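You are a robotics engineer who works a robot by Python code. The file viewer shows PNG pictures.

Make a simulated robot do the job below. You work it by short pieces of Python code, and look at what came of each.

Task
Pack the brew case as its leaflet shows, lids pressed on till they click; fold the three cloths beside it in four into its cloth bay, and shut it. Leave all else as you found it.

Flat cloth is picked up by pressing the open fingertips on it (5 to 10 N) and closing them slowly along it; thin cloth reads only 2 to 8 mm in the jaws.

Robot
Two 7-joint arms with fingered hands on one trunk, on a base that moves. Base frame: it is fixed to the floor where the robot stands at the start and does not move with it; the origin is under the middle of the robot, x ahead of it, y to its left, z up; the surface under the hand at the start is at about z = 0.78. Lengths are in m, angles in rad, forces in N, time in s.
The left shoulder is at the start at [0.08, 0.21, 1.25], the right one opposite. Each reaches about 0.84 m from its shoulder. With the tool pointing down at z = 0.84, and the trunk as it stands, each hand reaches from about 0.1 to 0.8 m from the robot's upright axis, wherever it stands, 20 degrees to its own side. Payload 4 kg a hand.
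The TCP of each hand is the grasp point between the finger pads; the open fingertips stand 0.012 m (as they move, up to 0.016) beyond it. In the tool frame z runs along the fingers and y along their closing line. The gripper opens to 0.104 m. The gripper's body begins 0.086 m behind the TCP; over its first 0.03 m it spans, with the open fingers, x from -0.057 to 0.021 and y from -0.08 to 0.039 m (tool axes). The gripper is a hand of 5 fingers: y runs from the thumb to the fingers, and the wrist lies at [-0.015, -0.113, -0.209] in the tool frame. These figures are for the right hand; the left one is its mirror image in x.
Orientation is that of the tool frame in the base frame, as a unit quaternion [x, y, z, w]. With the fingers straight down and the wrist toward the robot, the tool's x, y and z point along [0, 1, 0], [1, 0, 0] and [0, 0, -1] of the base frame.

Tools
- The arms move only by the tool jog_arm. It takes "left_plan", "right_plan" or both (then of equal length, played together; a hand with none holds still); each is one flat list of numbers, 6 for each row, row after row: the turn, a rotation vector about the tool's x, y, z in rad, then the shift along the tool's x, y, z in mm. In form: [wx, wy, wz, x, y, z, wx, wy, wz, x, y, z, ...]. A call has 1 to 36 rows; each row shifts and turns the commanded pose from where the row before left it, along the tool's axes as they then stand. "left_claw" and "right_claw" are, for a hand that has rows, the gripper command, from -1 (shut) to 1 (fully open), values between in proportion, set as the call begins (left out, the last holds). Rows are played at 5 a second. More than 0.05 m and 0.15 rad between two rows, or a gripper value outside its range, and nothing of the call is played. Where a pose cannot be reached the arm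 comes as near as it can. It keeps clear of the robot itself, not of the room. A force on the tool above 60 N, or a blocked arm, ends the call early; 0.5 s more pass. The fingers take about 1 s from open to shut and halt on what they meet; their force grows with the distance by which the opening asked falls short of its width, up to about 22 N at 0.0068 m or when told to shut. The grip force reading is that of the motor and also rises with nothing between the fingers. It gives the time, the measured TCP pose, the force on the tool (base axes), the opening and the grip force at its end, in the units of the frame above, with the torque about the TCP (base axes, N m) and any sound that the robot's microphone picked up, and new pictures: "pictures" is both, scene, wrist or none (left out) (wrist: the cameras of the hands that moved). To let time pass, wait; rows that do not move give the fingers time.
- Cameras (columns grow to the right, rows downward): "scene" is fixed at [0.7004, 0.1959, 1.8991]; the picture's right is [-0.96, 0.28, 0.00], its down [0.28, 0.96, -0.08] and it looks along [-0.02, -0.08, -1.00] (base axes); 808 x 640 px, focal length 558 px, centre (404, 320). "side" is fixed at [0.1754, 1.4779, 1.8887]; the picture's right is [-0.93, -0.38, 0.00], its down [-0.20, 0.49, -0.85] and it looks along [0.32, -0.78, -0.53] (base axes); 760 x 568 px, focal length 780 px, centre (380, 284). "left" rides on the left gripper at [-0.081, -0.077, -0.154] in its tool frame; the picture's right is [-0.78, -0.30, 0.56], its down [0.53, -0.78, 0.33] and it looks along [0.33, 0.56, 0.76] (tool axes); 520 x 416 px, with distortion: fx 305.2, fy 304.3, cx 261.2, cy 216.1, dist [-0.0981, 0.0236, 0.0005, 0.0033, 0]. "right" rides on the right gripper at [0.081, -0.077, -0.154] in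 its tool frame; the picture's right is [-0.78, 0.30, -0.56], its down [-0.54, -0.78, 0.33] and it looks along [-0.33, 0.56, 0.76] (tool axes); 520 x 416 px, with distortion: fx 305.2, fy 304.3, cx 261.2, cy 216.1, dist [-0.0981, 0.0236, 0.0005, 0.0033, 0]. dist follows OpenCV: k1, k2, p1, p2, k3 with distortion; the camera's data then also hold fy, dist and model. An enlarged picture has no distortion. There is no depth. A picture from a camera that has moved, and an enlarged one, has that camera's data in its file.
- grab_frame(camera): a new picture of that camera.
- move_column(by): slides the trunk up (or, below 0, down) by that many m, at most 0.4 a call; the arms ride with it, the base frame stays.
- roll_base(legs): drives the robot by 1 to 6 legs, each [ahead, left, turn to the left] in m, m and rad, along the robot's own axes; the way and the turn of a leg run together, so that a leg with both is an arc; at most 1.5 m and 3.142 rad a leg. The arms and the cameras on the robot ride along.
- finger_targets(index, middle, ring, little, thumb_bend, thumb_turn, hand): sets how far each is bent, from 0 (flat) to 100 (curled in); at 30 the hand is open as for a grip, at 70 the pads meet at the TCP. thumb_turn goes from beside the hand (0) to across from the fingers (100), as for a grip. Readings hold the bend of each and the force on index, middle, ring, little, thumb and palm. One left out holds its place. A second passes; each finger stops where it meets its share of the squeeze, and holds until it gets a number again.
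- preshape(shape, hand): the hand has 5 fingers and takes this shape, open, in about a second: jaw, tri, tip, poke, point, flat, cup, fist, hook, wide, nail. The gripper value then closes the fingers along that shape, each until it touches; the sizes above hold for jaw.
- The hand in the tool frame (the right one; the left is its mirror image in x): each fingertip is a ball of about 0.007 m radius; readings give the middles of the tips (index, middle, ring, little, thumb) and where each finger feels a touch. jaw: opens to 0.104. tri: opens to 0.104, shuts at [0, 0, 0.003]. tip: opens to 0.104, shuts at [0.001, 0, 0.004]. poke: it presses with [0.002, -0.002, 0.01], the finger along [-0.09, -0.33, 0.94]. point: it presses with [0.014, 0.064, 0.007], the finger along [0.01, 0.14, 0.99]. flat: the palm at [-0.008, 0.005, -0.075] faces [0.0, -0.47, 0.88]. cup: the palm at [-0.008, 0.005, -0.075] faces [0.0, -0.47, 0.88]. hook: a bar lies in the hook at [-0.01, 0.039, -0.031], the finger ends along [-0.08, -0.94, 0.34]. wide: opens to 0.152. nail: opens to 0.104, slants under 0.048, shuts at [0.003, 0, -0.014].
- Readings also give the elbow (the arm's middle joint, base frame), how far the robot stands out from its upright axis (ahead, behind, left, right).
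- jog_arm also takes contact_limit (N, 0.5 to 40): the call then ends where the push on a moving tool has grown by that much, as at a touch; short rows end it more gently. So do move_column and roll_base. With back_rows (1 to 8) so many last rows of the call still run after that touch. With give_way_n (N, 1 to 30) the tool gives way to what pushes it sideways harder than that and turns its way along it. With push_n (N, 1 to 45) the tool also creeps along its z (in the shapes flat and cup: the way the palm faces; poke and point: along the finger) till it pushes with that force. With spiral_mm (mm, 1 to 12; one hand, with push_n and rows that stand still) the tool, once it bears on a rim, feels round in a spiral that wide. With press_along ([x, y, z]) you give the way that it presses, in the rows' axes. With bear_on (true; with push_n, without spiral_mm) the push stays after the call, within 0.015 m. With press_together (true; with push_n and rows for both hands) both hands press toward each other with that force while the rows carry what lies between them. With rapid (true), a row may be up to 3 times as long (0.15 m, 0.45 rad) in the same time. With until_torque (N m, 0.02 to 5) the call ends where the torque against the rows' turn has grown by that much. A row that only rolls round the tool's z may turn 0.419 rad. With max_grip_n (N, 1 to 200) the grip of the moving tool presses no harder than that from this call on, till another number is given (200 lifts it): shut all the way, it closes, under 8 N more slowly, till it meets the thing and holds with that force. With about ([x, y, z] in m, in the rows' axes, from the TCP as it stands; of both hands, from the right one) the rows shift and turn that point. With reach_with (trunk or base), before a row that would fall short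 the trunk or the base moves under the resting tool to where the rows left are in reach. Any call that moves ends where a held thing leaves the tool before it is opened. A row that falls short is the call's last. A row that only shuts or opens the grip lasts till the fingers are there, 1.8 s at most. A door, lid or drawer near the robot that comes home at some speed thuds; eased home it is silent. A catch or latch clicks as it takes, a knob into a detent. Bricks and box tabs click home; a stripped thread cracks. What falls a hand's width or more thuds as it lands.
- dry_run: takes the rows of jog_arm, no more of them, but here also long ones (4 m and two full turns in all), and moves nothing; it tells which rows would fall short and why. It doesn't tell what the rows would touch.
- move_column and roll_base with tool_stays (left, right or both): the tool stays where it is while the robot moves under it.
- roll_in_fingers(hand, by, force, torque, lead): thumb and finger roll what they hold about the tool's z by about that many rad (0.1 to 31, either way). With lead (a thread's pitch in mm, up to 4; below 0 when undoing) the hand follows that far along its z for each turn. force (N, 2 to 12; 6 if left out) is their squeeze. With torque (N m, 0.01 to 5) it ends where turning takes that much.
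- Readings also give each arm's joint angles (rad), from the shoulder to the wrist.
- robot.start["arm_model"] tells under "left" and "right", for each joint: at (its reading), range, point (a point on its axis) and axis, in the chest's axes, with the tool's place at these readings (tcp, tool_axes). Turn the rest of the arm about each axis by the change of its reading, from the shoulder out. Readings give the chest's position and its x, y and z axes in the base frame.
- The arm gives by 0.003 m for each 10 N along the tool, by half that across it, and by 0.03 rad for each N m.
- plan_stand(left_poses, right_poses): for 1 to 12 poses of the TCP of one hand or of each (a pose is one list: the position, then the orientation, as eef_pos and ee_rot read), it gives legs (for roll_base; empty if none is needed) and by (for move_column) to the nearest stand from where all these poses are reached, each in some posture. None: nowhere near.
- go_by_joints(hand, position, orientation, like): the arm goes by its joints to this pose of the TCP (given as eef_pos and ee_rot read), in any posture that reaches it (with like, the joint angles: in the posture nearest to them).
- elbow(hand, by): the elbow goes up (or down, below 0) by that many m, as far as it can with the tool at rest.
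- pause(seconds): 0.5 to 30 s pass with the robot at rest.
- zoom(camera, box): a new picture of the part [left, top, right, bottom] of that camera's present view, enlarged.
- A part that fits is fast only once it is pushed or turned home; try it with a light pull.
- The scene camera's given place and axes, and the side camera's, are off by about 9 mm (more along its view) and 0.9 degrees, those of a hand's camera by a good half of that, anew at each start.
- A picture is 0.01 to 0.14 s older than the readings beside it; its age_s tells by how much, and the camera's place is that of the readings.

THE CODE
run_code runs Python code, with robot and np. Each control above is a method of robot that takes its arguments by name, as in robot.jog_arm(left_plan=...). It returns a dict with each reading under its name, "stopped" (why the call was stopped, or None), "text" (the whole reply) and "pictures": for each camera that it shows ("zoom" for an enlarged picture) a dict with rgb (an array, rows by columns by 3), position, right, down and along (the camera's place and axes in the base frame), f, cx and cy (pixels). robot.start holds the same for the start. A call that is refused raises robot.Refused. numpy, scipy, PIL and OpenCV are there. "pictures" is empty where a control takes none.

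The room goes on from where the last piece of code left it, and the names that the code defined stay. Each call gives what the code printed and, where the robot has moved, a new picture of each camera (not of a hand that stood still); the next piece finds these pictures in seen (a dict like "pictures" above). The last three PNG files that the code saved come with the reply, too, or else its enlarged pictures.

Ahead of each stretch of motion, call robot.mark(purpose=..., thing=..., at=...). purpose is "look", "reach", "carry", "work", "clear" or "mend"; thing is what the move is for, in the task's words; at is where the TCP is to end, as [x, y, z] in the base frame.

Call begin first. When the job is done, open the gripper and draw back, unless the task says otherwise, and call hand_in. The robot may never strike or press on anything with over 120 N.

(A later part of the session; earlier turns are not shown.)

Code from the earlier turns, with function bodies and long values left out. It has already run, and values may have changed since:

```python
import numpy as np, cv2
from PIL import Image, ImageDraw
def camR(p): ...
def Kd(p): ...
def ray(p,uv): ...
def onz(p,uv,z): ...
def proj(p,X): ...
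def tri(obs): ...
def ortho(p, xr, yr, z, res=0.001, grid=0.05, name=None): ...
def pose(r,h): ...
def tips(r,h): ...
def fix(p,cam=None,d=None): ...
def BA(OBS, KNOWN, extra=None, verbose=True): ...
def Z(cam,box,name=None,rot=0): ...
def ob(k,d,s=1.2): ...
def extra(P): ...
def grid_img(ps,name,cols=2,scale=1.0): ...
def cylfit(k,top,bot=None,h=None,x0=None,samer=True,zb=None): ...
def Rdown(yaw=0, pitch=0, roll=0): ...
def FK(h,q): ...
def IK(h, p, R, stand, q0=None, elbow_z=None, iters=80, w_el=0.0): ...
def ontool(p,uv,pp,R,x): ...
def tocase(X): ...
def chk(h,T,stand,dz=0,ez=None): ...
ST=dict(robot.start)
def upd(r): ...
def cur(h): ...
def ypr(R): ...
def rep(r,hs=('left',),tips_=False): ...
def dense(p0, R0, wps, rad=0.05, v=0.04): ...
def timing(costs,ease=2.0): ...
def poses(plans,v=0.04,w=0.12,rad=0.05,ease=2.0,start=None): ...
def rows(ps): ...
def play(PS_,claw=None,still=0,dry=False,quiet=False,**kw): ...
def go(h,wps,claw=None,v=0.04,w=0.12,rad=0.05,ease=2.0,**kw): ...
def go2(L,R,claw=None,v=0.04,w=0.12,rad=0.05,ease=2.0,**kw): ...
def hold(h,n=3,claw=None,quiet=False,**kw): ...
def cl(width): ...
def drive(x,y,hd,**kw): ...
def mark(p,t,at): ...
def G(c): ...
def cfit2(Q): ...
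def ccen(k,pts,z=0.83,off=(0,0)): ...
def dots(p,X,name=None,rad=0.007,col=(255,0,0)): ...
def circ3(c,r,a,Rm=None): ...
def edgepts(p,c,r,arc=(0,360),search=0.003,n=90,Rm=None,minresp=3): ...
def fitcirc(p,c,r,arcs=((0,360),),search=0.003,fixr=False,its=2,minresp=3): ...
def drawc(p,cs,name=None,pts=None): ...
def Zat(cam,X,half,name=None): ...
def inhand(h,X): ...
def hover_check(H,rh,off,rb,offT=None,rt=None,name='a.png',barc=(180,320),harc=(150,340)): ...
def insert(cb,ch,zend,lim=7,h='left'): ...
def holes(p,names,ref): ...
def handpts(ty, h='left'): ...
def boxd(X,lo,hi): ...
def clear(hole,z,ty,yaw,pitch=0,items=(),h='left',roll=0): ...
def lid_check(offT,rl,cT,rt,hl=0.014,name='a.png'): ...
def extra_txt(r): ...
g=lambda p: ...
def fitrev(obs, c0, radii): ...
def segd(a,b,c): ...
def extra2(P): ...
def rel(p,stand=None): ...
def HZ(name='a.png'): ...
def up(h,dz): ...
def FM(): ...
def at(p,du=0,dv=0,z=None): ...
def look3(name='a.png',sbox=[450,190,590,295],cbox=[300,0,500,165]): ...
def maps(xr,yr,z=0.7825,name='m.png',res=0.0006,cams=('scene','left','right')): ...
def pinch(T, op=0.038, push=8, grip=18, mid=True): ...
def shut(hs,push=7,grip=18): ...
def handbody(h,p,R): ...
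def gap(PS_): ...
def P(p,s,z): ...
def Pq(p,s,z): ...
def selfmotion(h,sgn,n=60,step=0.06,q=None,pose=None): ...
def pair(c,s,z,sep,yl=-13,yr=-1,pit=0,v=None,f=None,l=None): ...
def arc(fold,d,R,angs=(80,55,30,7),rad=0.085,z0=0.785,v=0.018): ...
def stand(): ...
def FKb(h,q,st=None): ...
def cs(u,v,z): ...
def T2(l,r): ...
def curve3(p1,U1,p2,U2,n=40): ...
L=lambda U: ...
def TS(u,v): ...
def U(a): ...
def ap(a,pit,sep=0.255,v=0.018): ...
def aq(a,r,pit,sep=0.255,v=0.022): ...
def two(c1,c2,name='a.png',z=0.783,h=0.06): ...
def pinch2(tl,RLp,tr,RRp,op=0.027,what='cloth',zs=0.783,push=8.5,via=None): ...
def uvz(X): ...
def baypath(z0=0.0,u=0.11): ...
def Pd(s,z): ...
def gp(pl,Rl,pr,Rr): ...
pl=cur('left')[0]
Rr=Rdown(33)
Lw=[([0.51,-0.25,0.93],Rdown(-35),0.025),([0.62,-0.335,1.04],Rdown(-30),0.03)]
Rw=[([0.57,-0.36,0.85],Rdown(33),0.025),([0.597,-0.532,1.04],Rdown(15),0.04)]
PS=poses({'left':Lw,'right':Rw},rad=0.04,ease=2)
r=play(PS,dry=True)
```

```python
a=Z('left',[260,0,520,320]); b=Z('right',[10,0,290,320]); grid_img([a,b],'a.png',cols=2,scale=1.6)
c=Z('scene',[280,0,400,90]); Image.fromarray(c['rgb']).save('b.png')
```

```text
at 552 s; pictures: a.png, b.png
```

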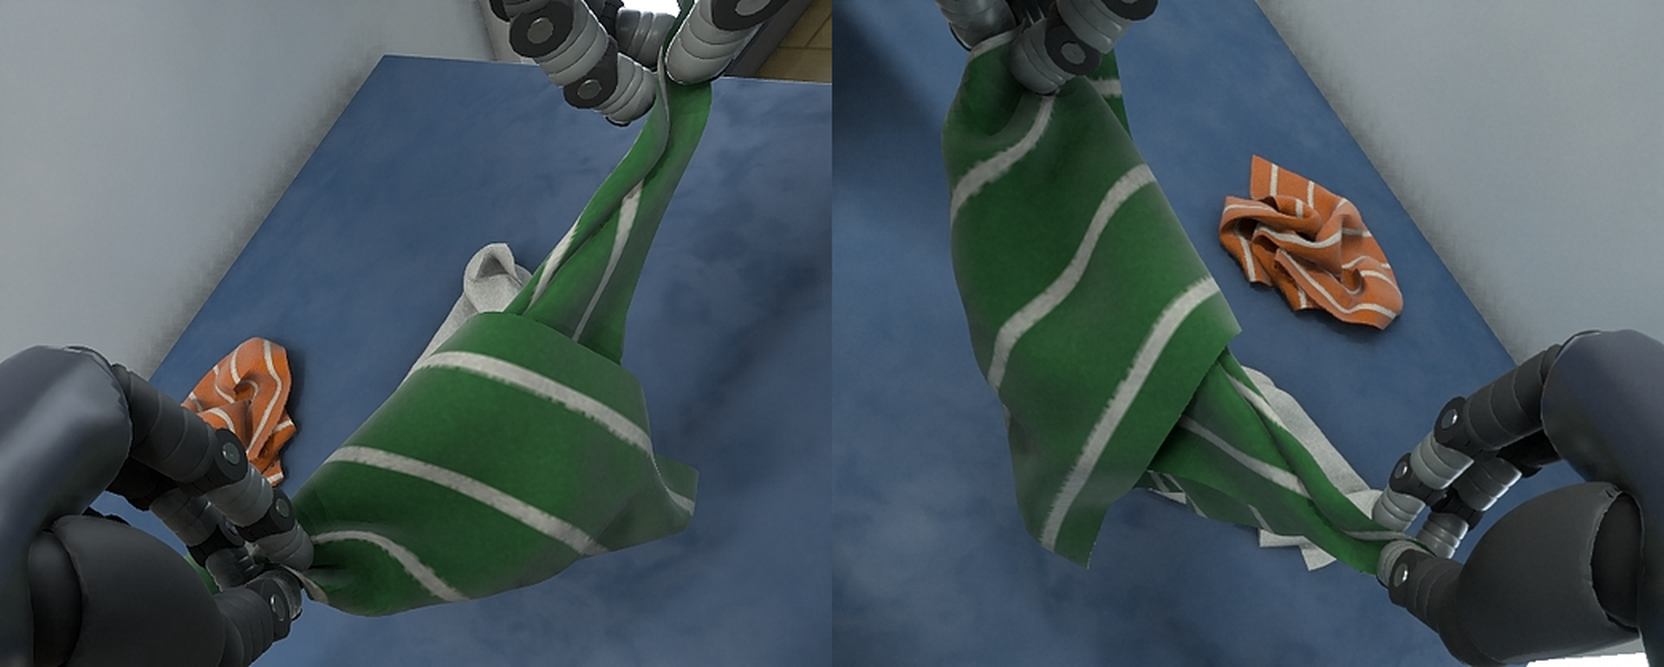

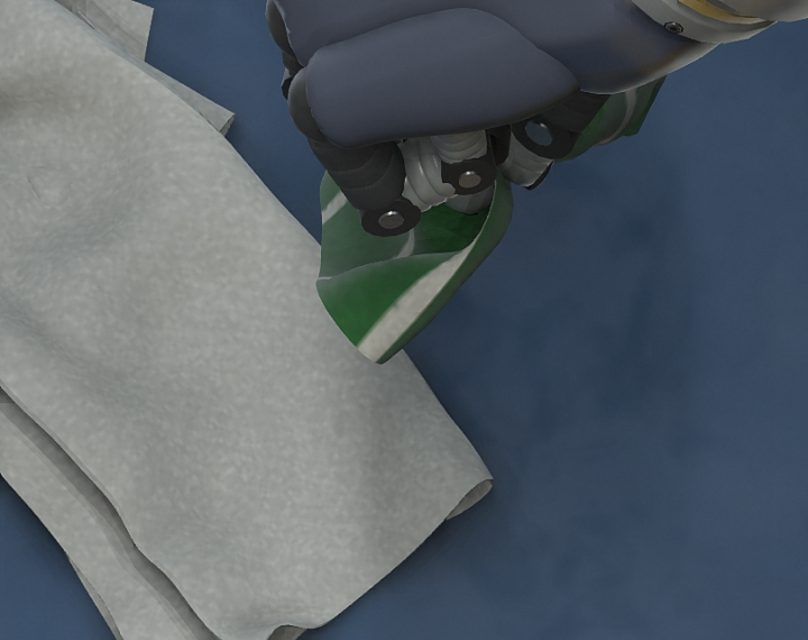

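```python
print(a['rgb'].shape,b['rgb'].shape)
sa=832/a['rgb'].shape[1]; 
def T2(ua,ub,s=1.6): 
    return tri([(fix(a),(ua[0]/s,ua[1]/s)),(fix(b),((ub[0]-832)/s,ub[1]/s))])
for n,ua,ub in [('R',(698,470),(1088,568)),('R stripe',(695,505),(1048,545)),('T_R',(478,316),(1241,330)),('T stripe',(420,365),(1215,285)),('st2 top',(335,457),(1148,172))]:
    print(n,T2(ua,ub))
```

```text
(417, 520, 3) (417, 520, 3)
R (array([ 0.5607, -0.4607,  0.8906]), [1.0840396226535565, 0.99236418719738])
R stripe (array([ 0.5539, -0.4427,  0.903 ]), [0.47025785310159834, 0.4370664739670156])
T_R (array([ 0.6147, -0.4408,  1.028 ]), [2.042794657502007, 1.9549896948475787])
T stripe (array([ 0.6271, -0.4219,  1.0199]), [0.34815194337916927, 0.340273102845175])
st2 top (array([ 0.6351, -0.3803,  1.0241]), [0.9071188004642122, 0.9231957954227927])
at 552 s; pictures: none, as the robot has not moved
```

```python
mark('work','green cloth (shake out)',[0.605,-0.565,1.04])
r=go('right',[([0.605,-0.562,1.04],Rdown(20),0.015)],ease=1.5,claw=None)
rep(r,['left'])
a=Z('left',[260,0,520,320]); b=Z('right',[10,0,290,320]); grid_img([a,b],'a.png',cols=2,scale=1.6)
```

```text
t=553.1 right [ 0.6062 -0.5615  1.0395] ypr [19.8  0.2  0.1] F [ 0.5  5.9 -2.7] w 0.0057 g 18.1 ff [0.0, 0.0, 0.0, 0.1, 0.1, 0.0] el [0.352, -0.59, 0.989]
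t=553.1 left [ 0.6207 -0.3373  1.0405] ypr [-30.1   0.4  -0.1] F [ 1.9 -4.4 -1.9] w 0.0013 g 17.9 ff [0.0, 0.0, 0.1, 0.0, 0.0, 0.0] el [0.527, 0.018, 1.149]
at 553 s; pictures: scene, right, side, a.png
```

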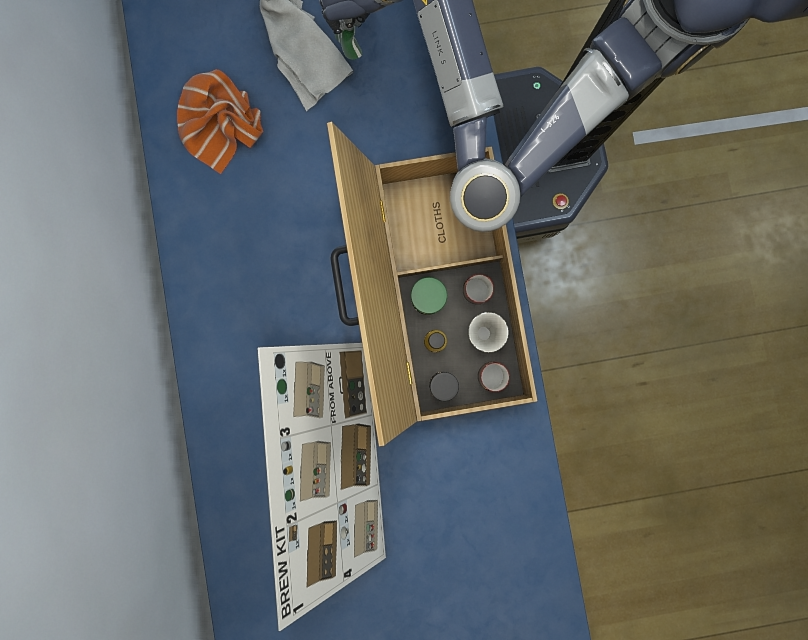

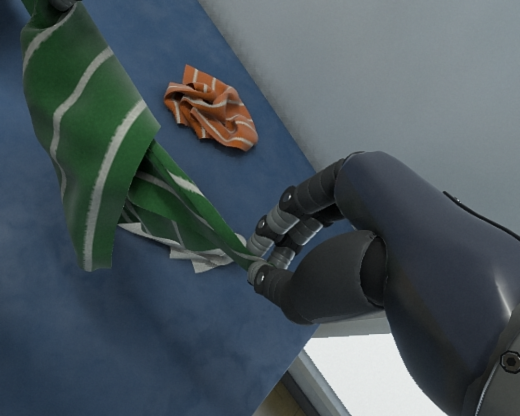

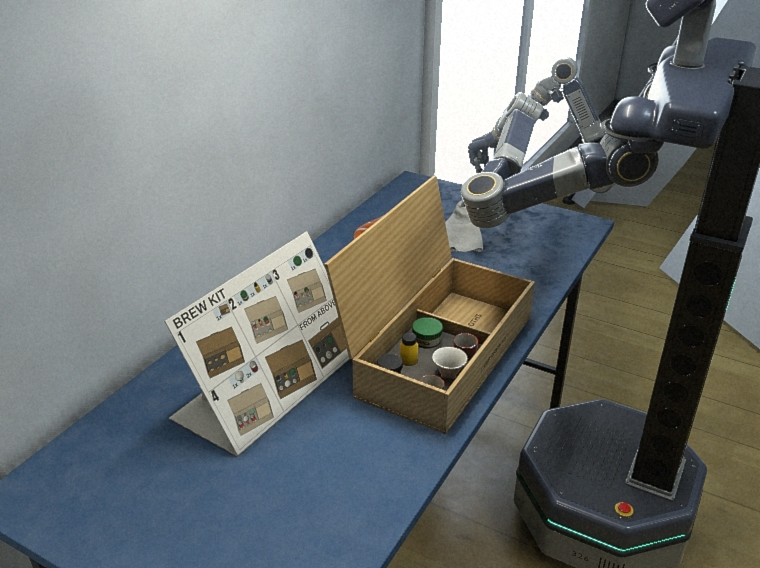

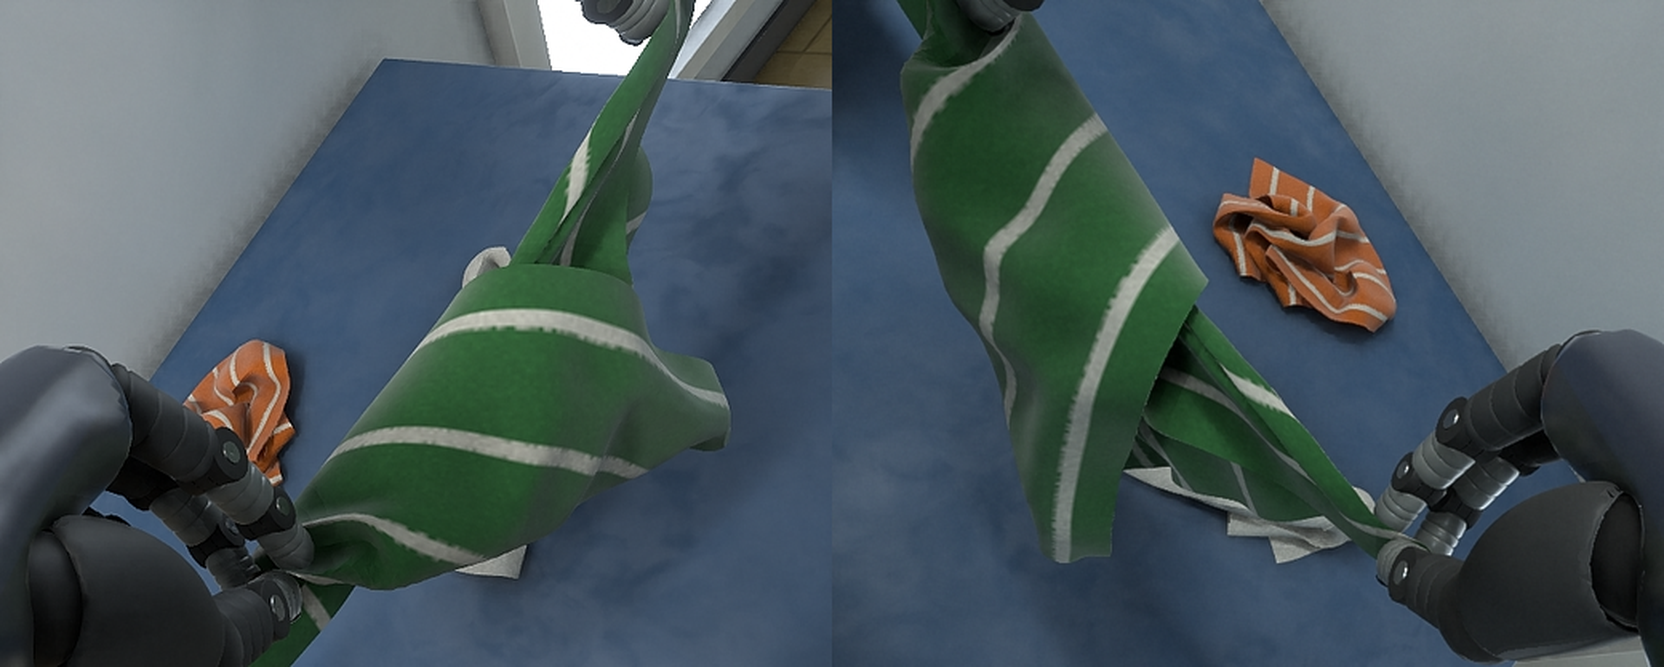

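```python
for n,ua,ub in [('low',(712,362),(1110,555)),('low stripe',(728,403),(1063,561)),('T_R',(478,270),(1207,280)),('T stripe',(422,338),(1175,232)),('st2 top',(335,448),(1103,120)),('st2 low',(645,472),(1010,425))]:
    print(n,T2(ua,ub))
a2=Z('left',[420,100,520,200]); b2=Z('right',[50,190,150,290]); b3=Z('right',[110,110,270,280]); a3=Z('left',[380,10,500,170])
grid_img([a2,b2,a3,b3],'a.png',cols=2,scale=1.5)
```

```text
low (array([ 0.5701, -0.4954,  0.9253]), [2.6695574279248033, 2.426715736363001])
low stripe (array([ 0.5586, -0.485 ,  0.9153]), [4.628708993091324, 4.226894078310092])
T_R (array([ 0.617 , -0.4522,  1.0378]), [0.7480841024200068, 0.7201772618762502])
T stripe (array([ 0.6269, -0.4296,  1.0288]), [0.03944766837078785, 0.03862601050652636])
st2 top (array([ 0.6354, -0.3842,  1.0266]), [0.5834106273309062, 0.5884371084400364])
st2 low (array([ 0.5668, -0.4364,  0.952 ]), [1.2581753104318472, 1.2133628788967668])
at 556 s; pictures: a.png
```

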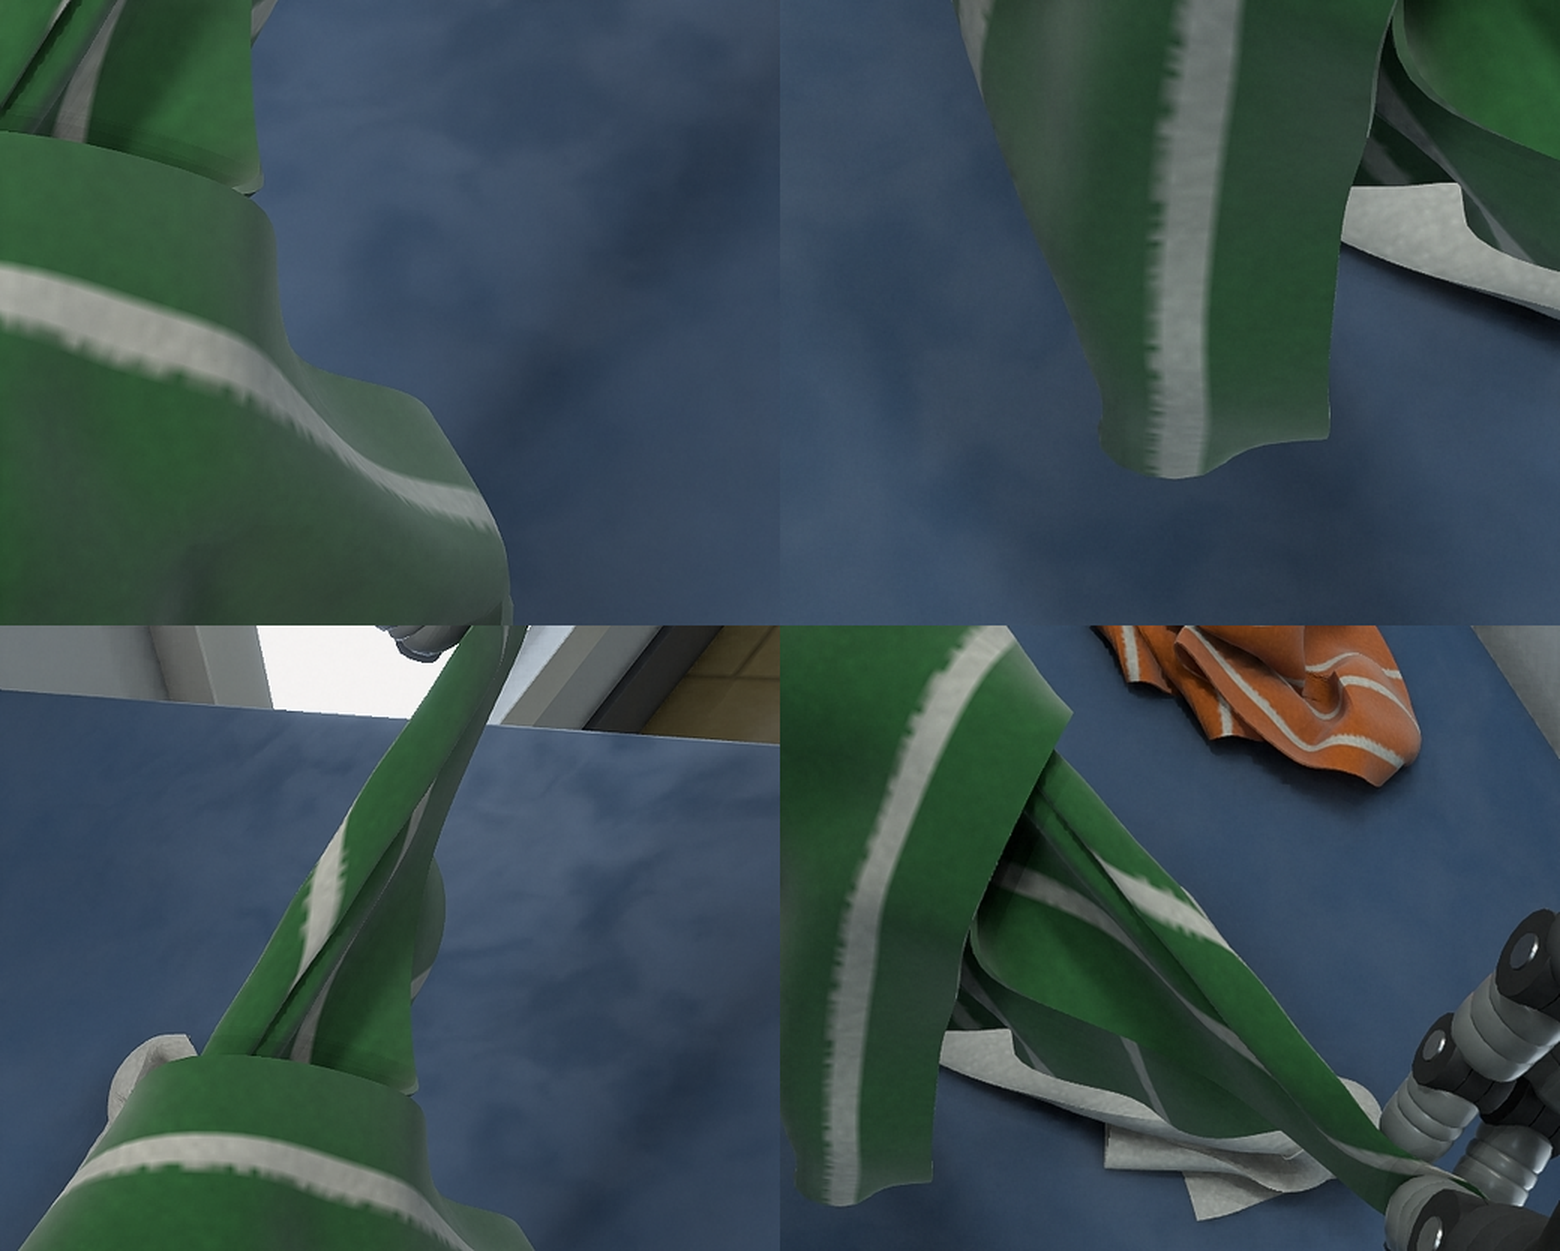

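```python
mark('work','green cloth (shake out)',[0.59,-0.345,1.06])
PS=poses({'left':[([0.585,-0.342,1.06],Rdown(-85),0.02)],'right':[([0.615,-0.555,1.04],Rdown(20),0.02)]},w=0.13,ease=1.5); gap(PS); r=play(PS,dry=True)
if 'every row' in r['text']:
    play(PS)
    a=G('left'); b=G('right'); grid_img([a,b],'a.png',cols=2,scale=1.6)
```

```text
hand gap 0.091, tcp distance 0.216..0.225
dry 9 rows: every row is in reach
t=558.3 left [ 0.5852 -0.3418  1.0603] ypr [-84.7  -0.   -0.3] F [ 3.1 -2.6 -3.3] w 0.0 g 17.5 ff [0.1, 0.0, 0.1, 0.0, 0.0, 0.1] el [0.517, 0.04, 1.151]
t=558.3 right [ 0.6146 -0.5555  1.0405] ypr [20. -0.  0.] F [-1.2  3.4 -0.8] w 0.0057 g 17.9 ff [0.0, 0.0, 0.0, 0.1, 0.0, 0.0] el [0.358, -0.59, 0.992]
at 558 s; pictures: scene, right, left, side, a.png
```

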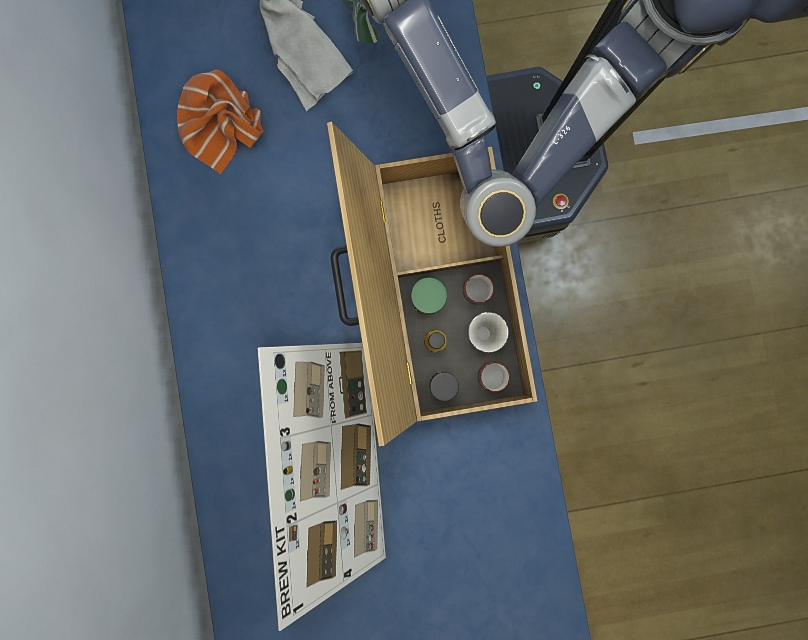

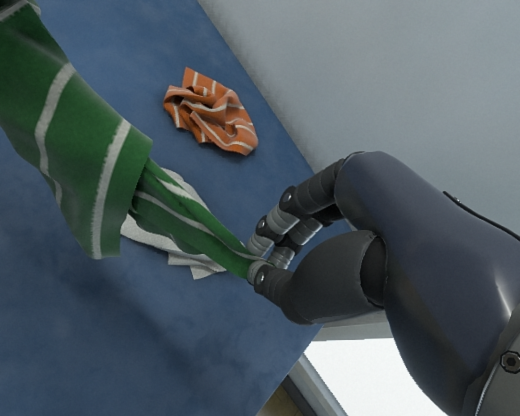

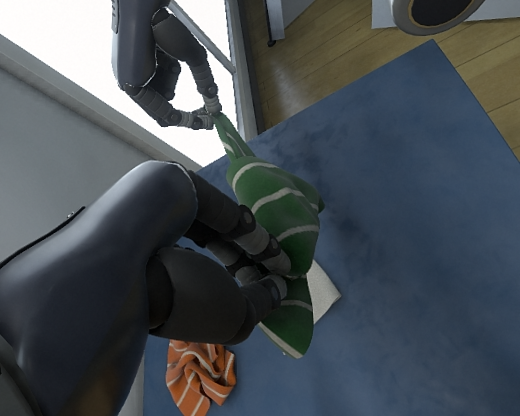

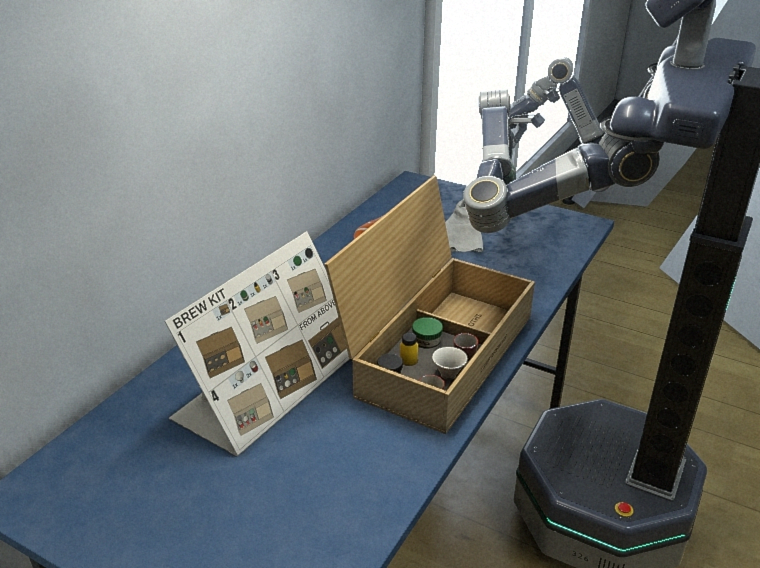

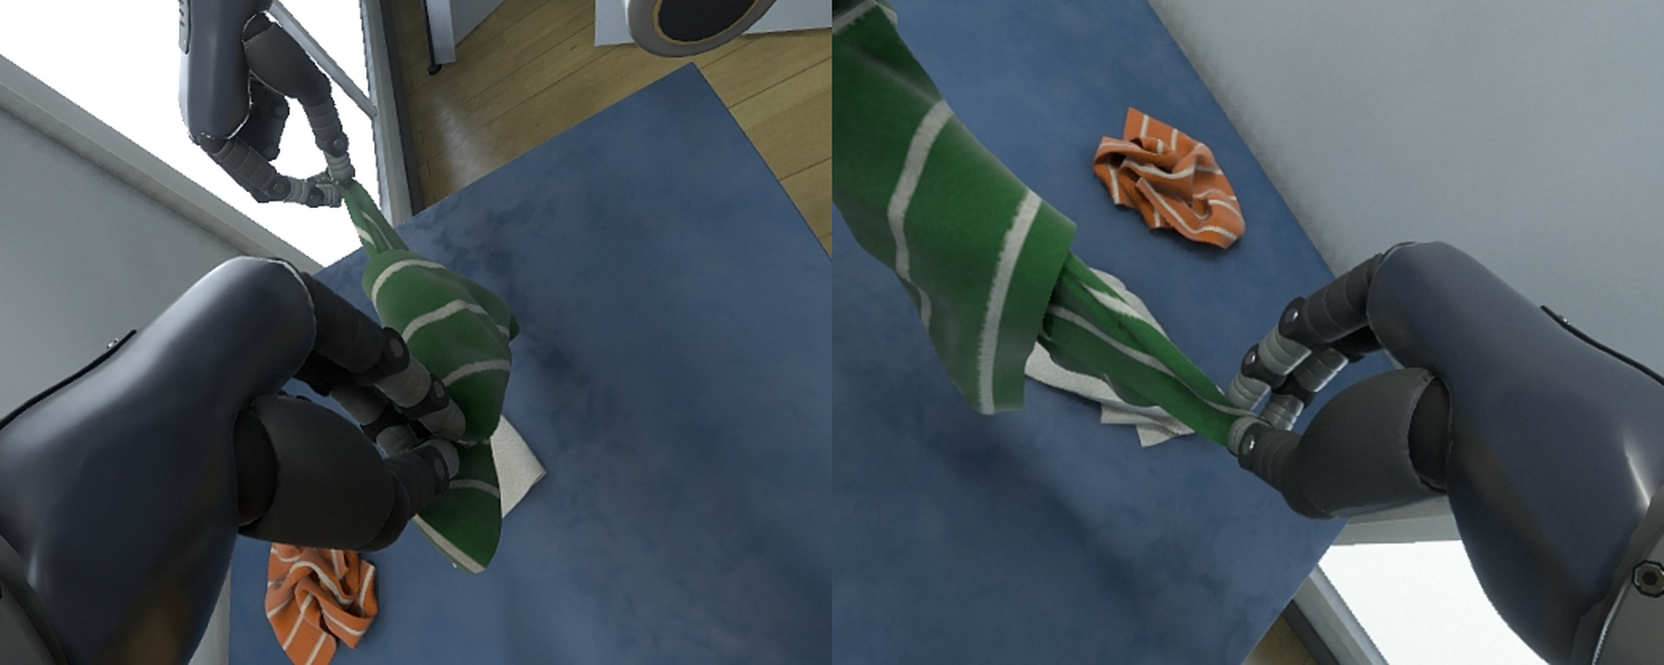

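```python
mark('mend','green cloth (let it unwind from its corner)',[0.57,-0.52,1.17])
PS=poses({'left':[([0.56,-0.362,1.045],Rdown(-50),0.02)],'right':[([0.57,-0.52,1.17],Rdown(25),0.025)]},w=0.13,ease=1.5); gap(PS); r=play(PS,dry=True)
if 'every row' in r['text']:
    play(PS,quiet=True)
    go('left',[([0.56,-0.362,1.045],Rdown(-50)),([0.53,-0.31,1.04],Rdown(-45),0.012)],claw=cl(0.035),max_grip_n=200,ease=1.5)
    a=G('left'); b=G('right'); c=Z('side',[420,60,620,260]); grid_img([a,b,g(c)],'a.png',cols=3,scale=1.2)
```

```text
hand gap 0.112, tcp distance 0.193..0.217
dry 8 rows: every row is in reach
t=562.0 left [ 0.5298 -0.3083  1.0389] ypr [-45.3   0.1   0.2] F [ 2.2 -1.1 -2.7] w 0.0363 g 0.1 ff [0.0, 0.0, 0.1, 0.0, 0.1, 0.0] el [0.5, 0.06, 1.1399]
   off target left [-0.2  1.7 -1.1]
at 562 s; pictures: scene, right, left, side
```

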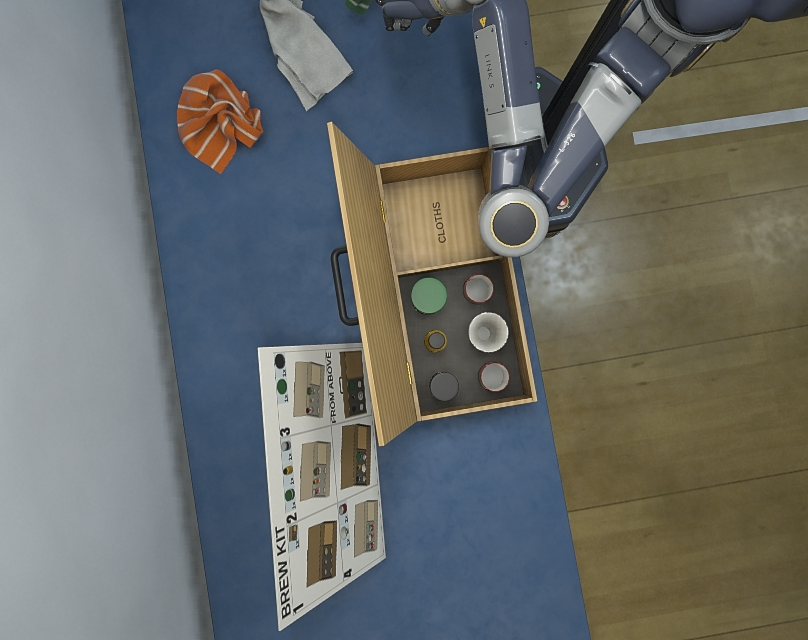

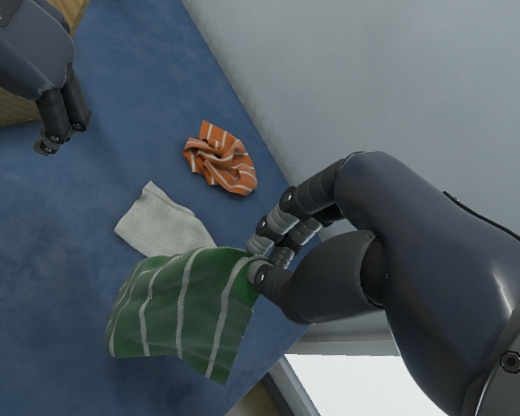

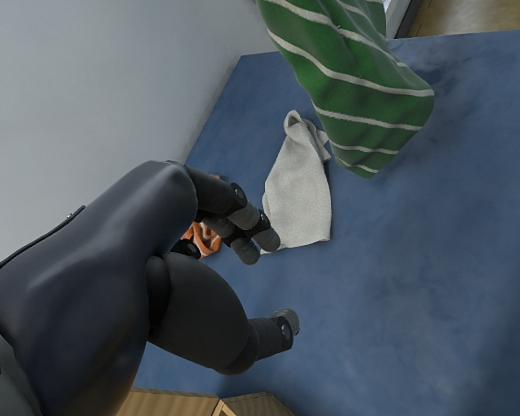

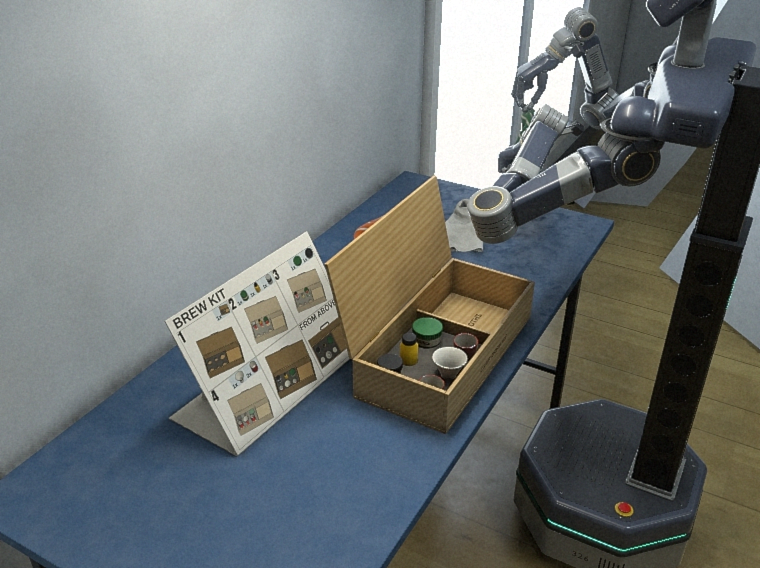

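```python
a=Z('left',[240,0,470,190]); b=Z('right',[70,210,300,400]); grid_img([a,b],'a.png',cols=2,scale=1.6)
c=Z('side',[470,70,590,220]); d=Z('scene',[310,0,410,60]); grid_img([g(c),d],'b.png',cols=2)
print(a['rgb'].shape)
```

```text
(417, 520, 3)
at 566 s; pictures: a.png, b.png
```

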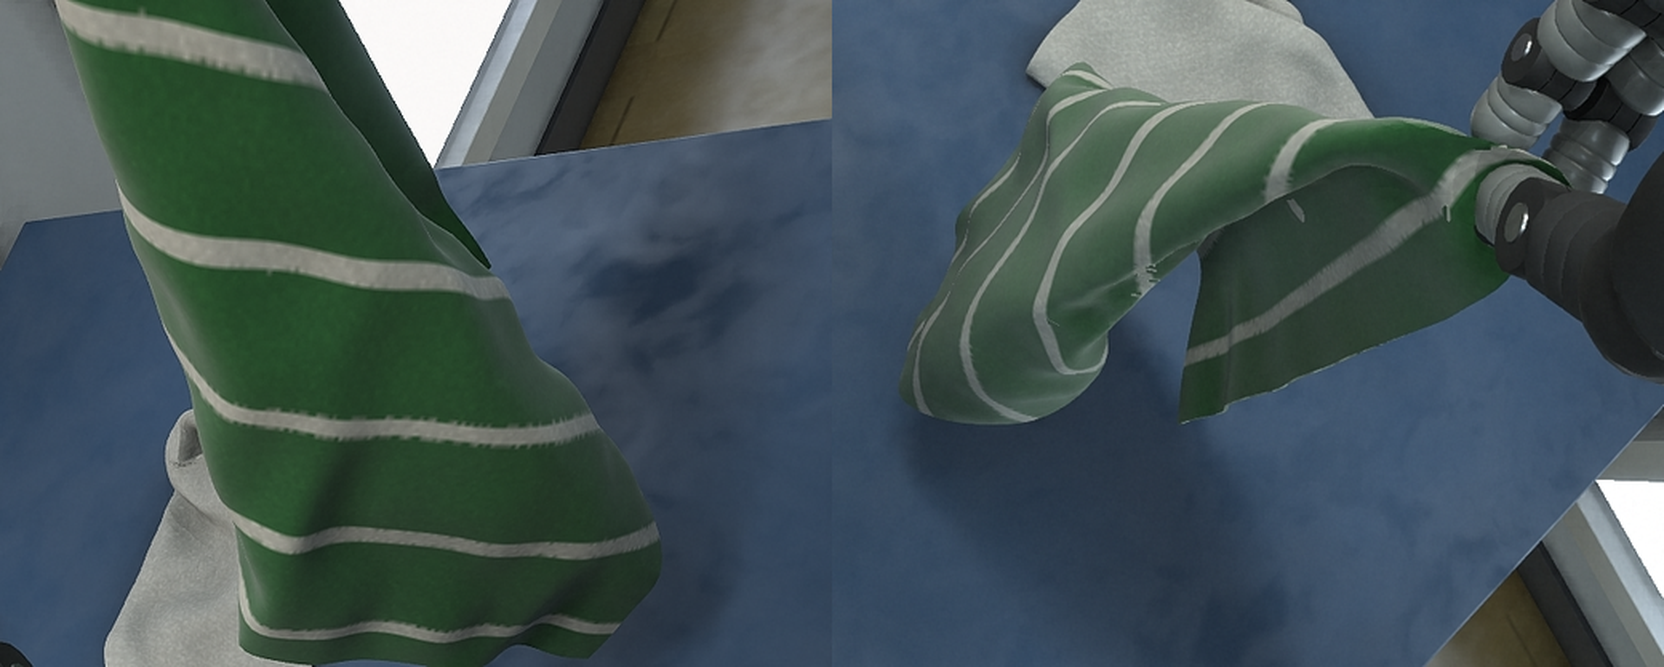

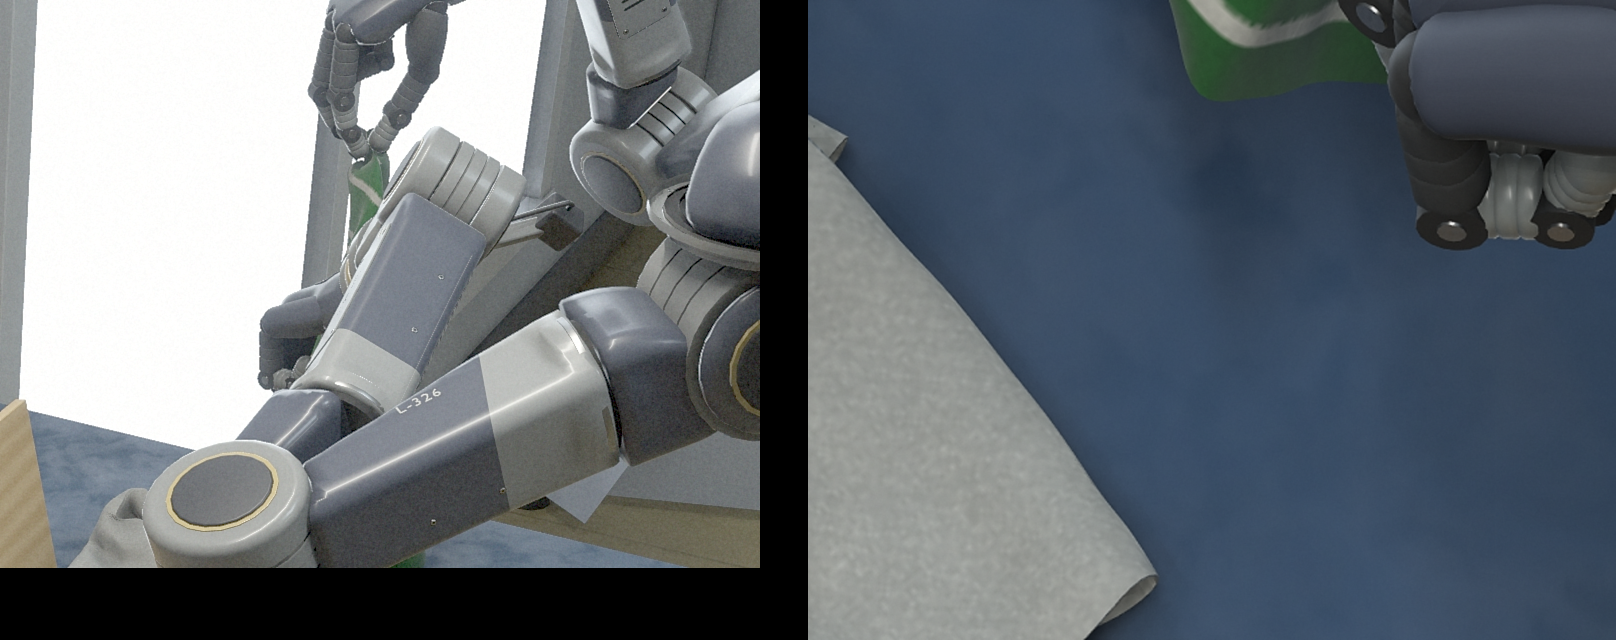

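```python
a=Z('left',[230,0,490,230]); b=Z('right',[70,190,320,400]); grid_img([a,b],'a.png',cols=2,scale=1.6)
a0=G('left'); b0=G('right'); grid_img([a0,b0],'b.png',cols=2,scale=1.6)
```

```text
at 567 s; pictures: a.png, b.png
```

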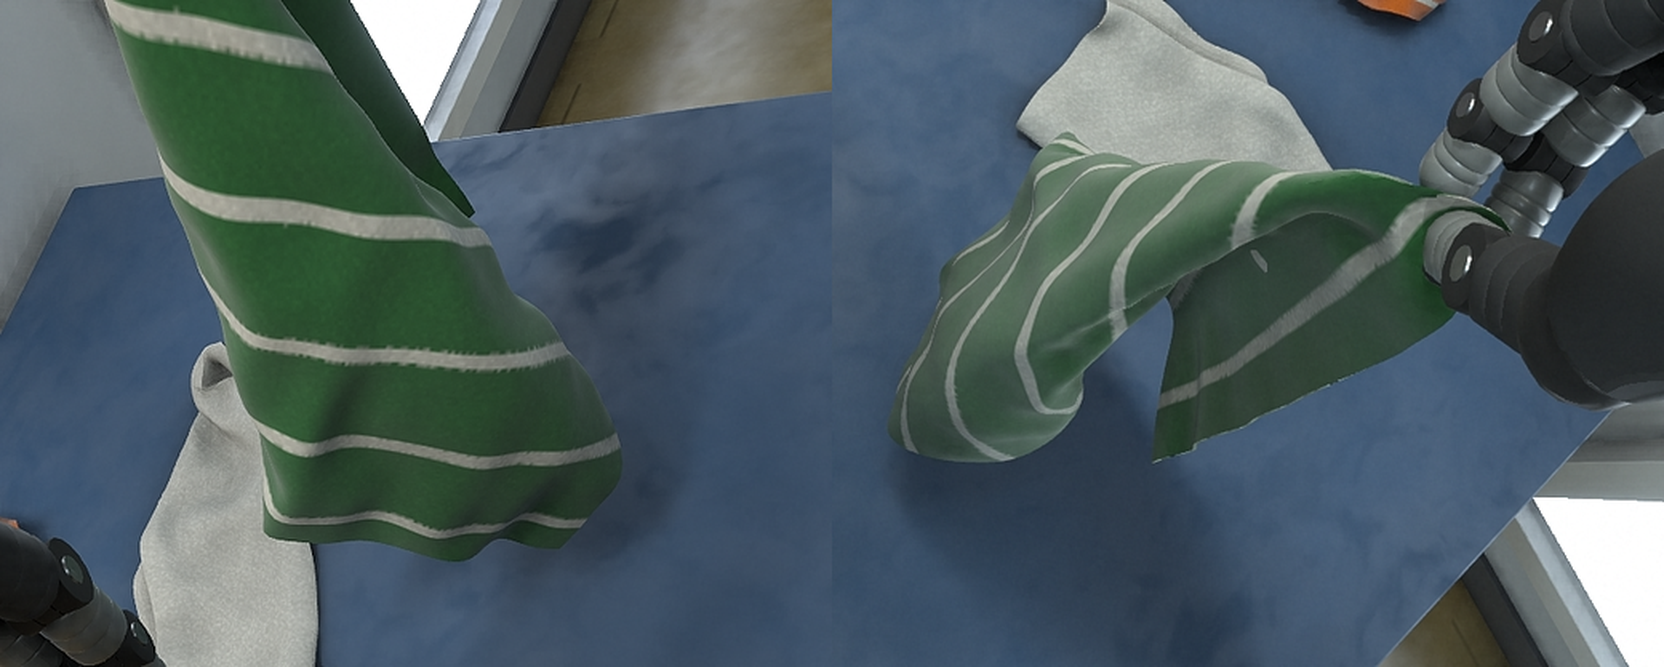

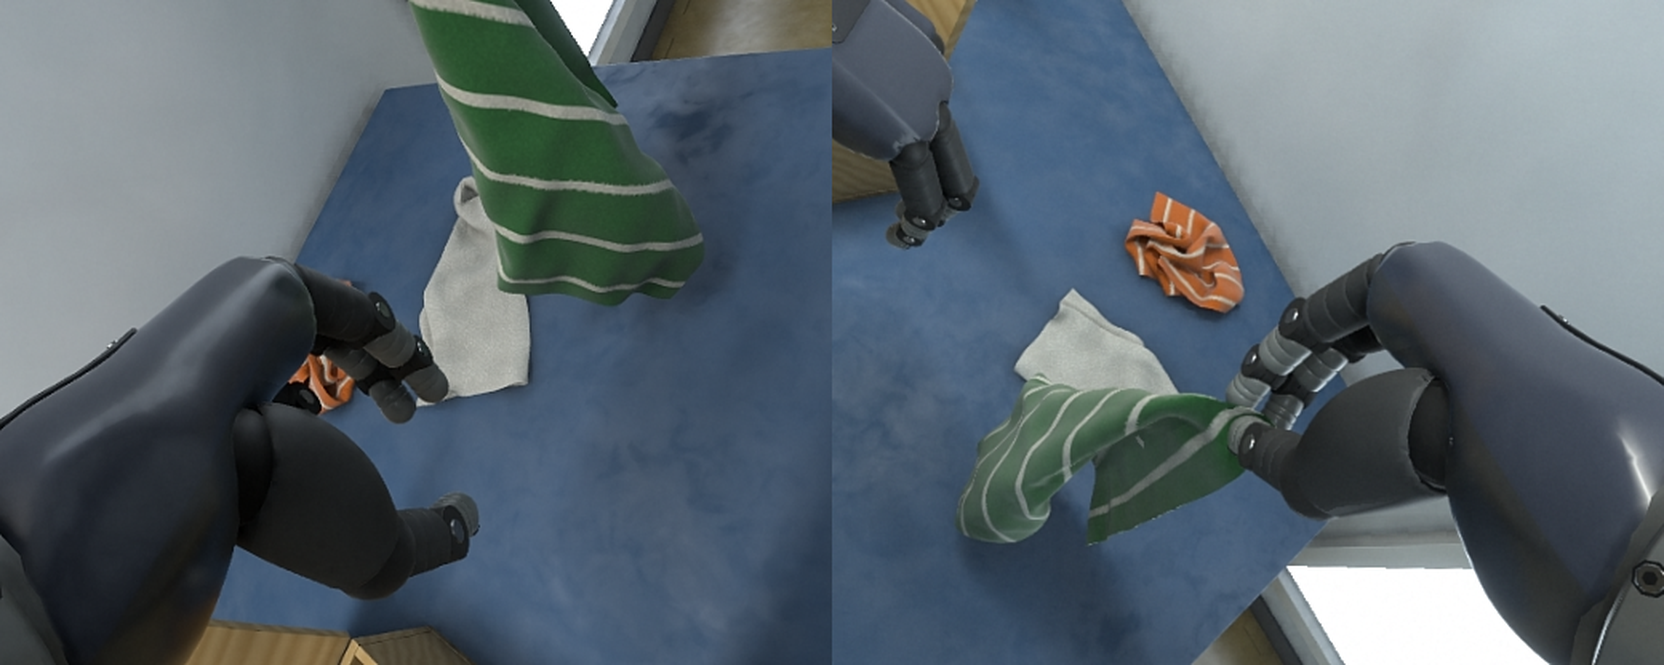

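```python
for n,ua,ub in [('F',(470,215),(1155,462)),('bl',(265,538),(1062,132)),('br',(560,548),(940,280)),('bump',(465,560),(1030,165)),('st6 r',(620,442),(910,448)),('st5 r',(568,350),(1010,458))]:
    print(n,T2(ua,ub))
print(cur('right')[0])
z1=Z('right',[145,280,225,350]); z2=Z('right',[200,240,290,320]); z3=Z('left',[300,150,380,215]); z4=Z('left',[370,130,450,200])
grid_img([z1,z2,z3,z4],'a.png',cols=2,scale=1.5)
```

```text
F (array([ 0.5486, -0.5555,  0.9359]), [1.7338946330113612, 1.697843159006515])
bl (array([ 0.6027, -0.4231,  0.9173]), [1.1119884092408463, 1.0678224698775611])
br (array([ 0.5218, -0.4485,  0.8696]), [29.73503372678237, 28.757498328748955])
bump (array([ 0.5591, -0.4304,  0.8972]), [48.38047051516338, 46.127788839550526])
st6 r (array([ 0.4938, -0.4963,  0.8694]), [0.2631803819310606, 0.2601489016519326])
st5 r (array([ 0.5153, -0.5231,  0.8924]), [1.2975695245090104, 1.2778543593487144])
[ 0.5699 -0.5202  1.1698]
at 567 s; pictures: a.png
```

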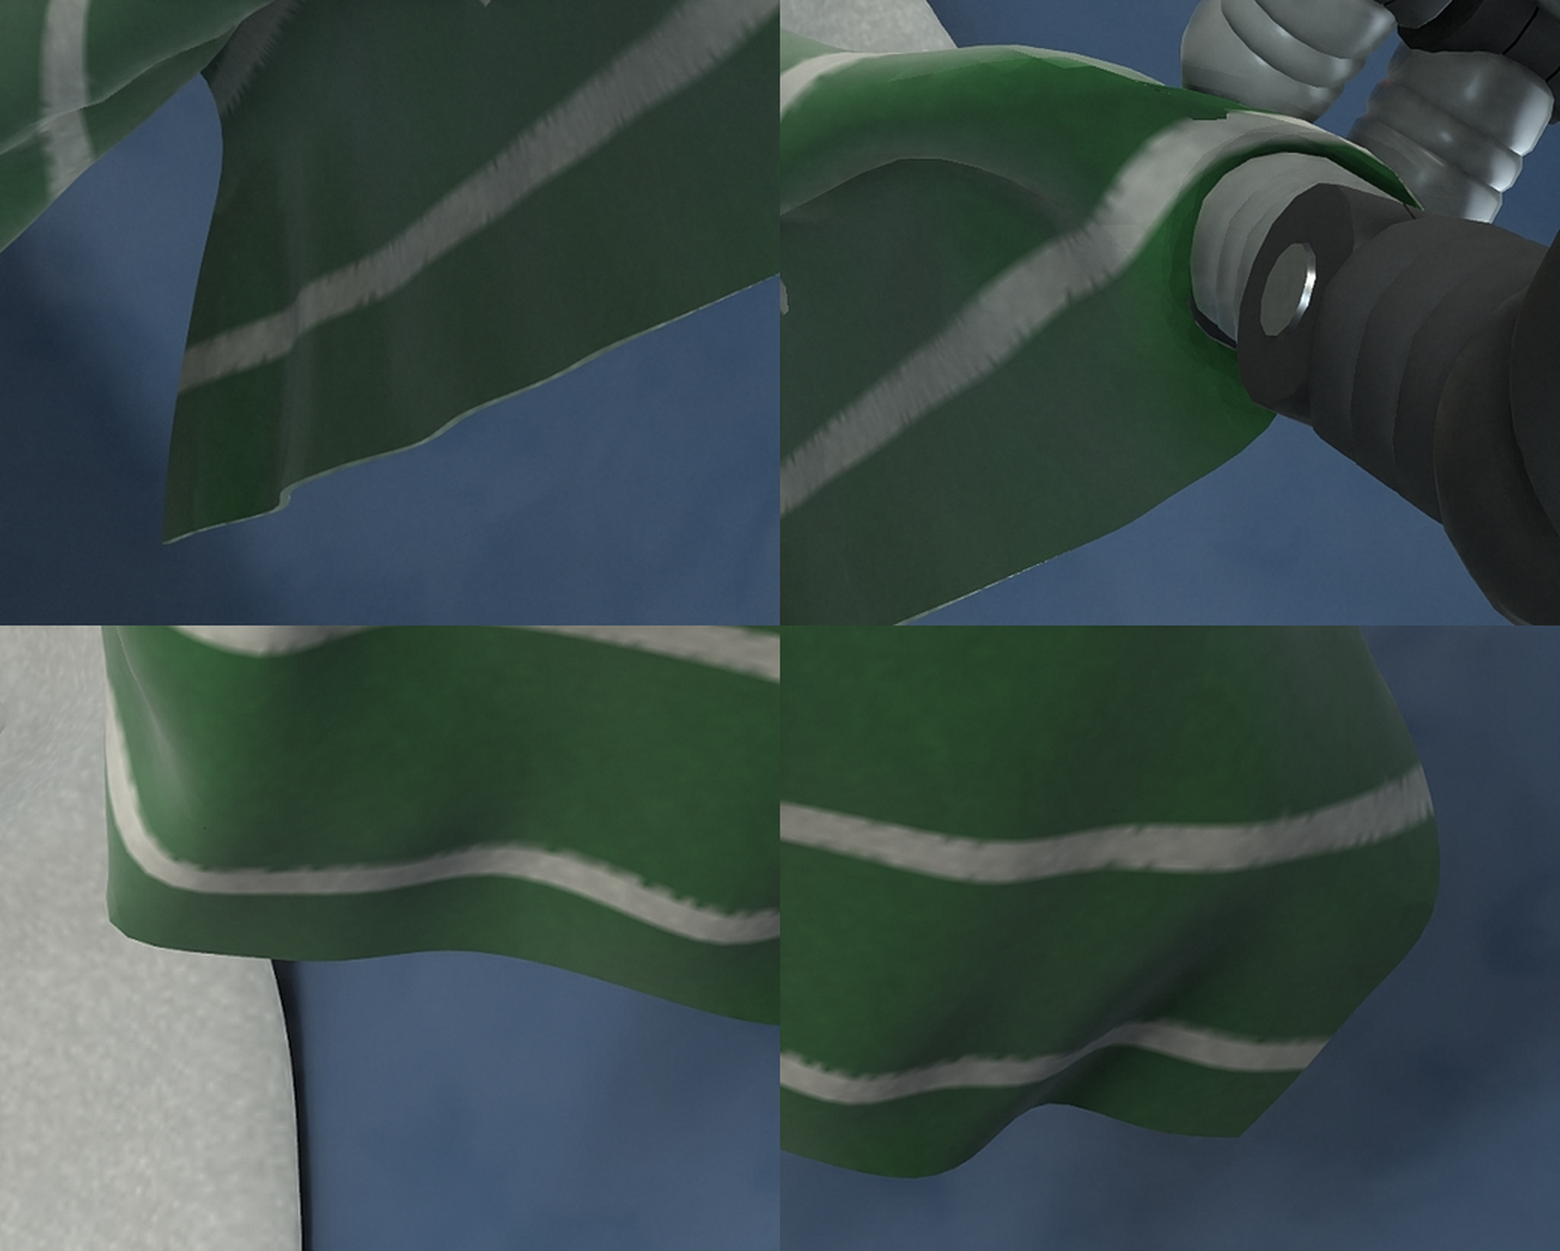

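```python
mark('work','green cloth (lay it out to free a second corner)',[0.53,-0.665,0.88])
Rr=Rdown(25)
Lw=[([0.50,-0.235,1.0],Rdown(-35),0.02),([0.50,-0.24,0.99],Rdown(-35),0.004),([0.53,-0.30,0.93],Rdown(-20),0.01)]
Rw=[([0.55,-0.42,1.135],Rr,0.02),([0.545,-0.44,1.10],Rr,0.016),([0.535,-0.60,0.935],Rr,0.02),([0.53,-0.665,0.88],Rr,0.016)]
PS=poses({'left':Lw,'right':Rw},rad=0.02,ease=2); gap(PS); r=play(PS,dry=True)
print([ (np.round(a_[0],2).tolist(),np.round(b_[0],2).tolist()) for a_,b_ in list(zip(PS['left'],PS['right']))[::4]])
```

```text
hand gap 0.128, tcp distance 0.224..0.368
dry 27 rows: every row is in reach
[([0.53, -0.31, 1.04], [0.57, -0.52, 1.17]), ([0.52, -0.27, 1.02], [0.56, -0.47, 1.15]), ([0.5, -0.24, 1.0], [0.55, -0.44, 1.11]), ([0.5, -0.24, 0.99], [0.54, -0.49, 1.05]), ([0.51, -0.26, 0.97], [0.54, -0.54, 1.0]), ([0.52, -0.27, 0.96], [0.54, -0.59, 0.94]), ([0.53, -0.29, 0.94], [0.53, -0.64, 0.9])]
at 567 s; pictures: scene, side
```

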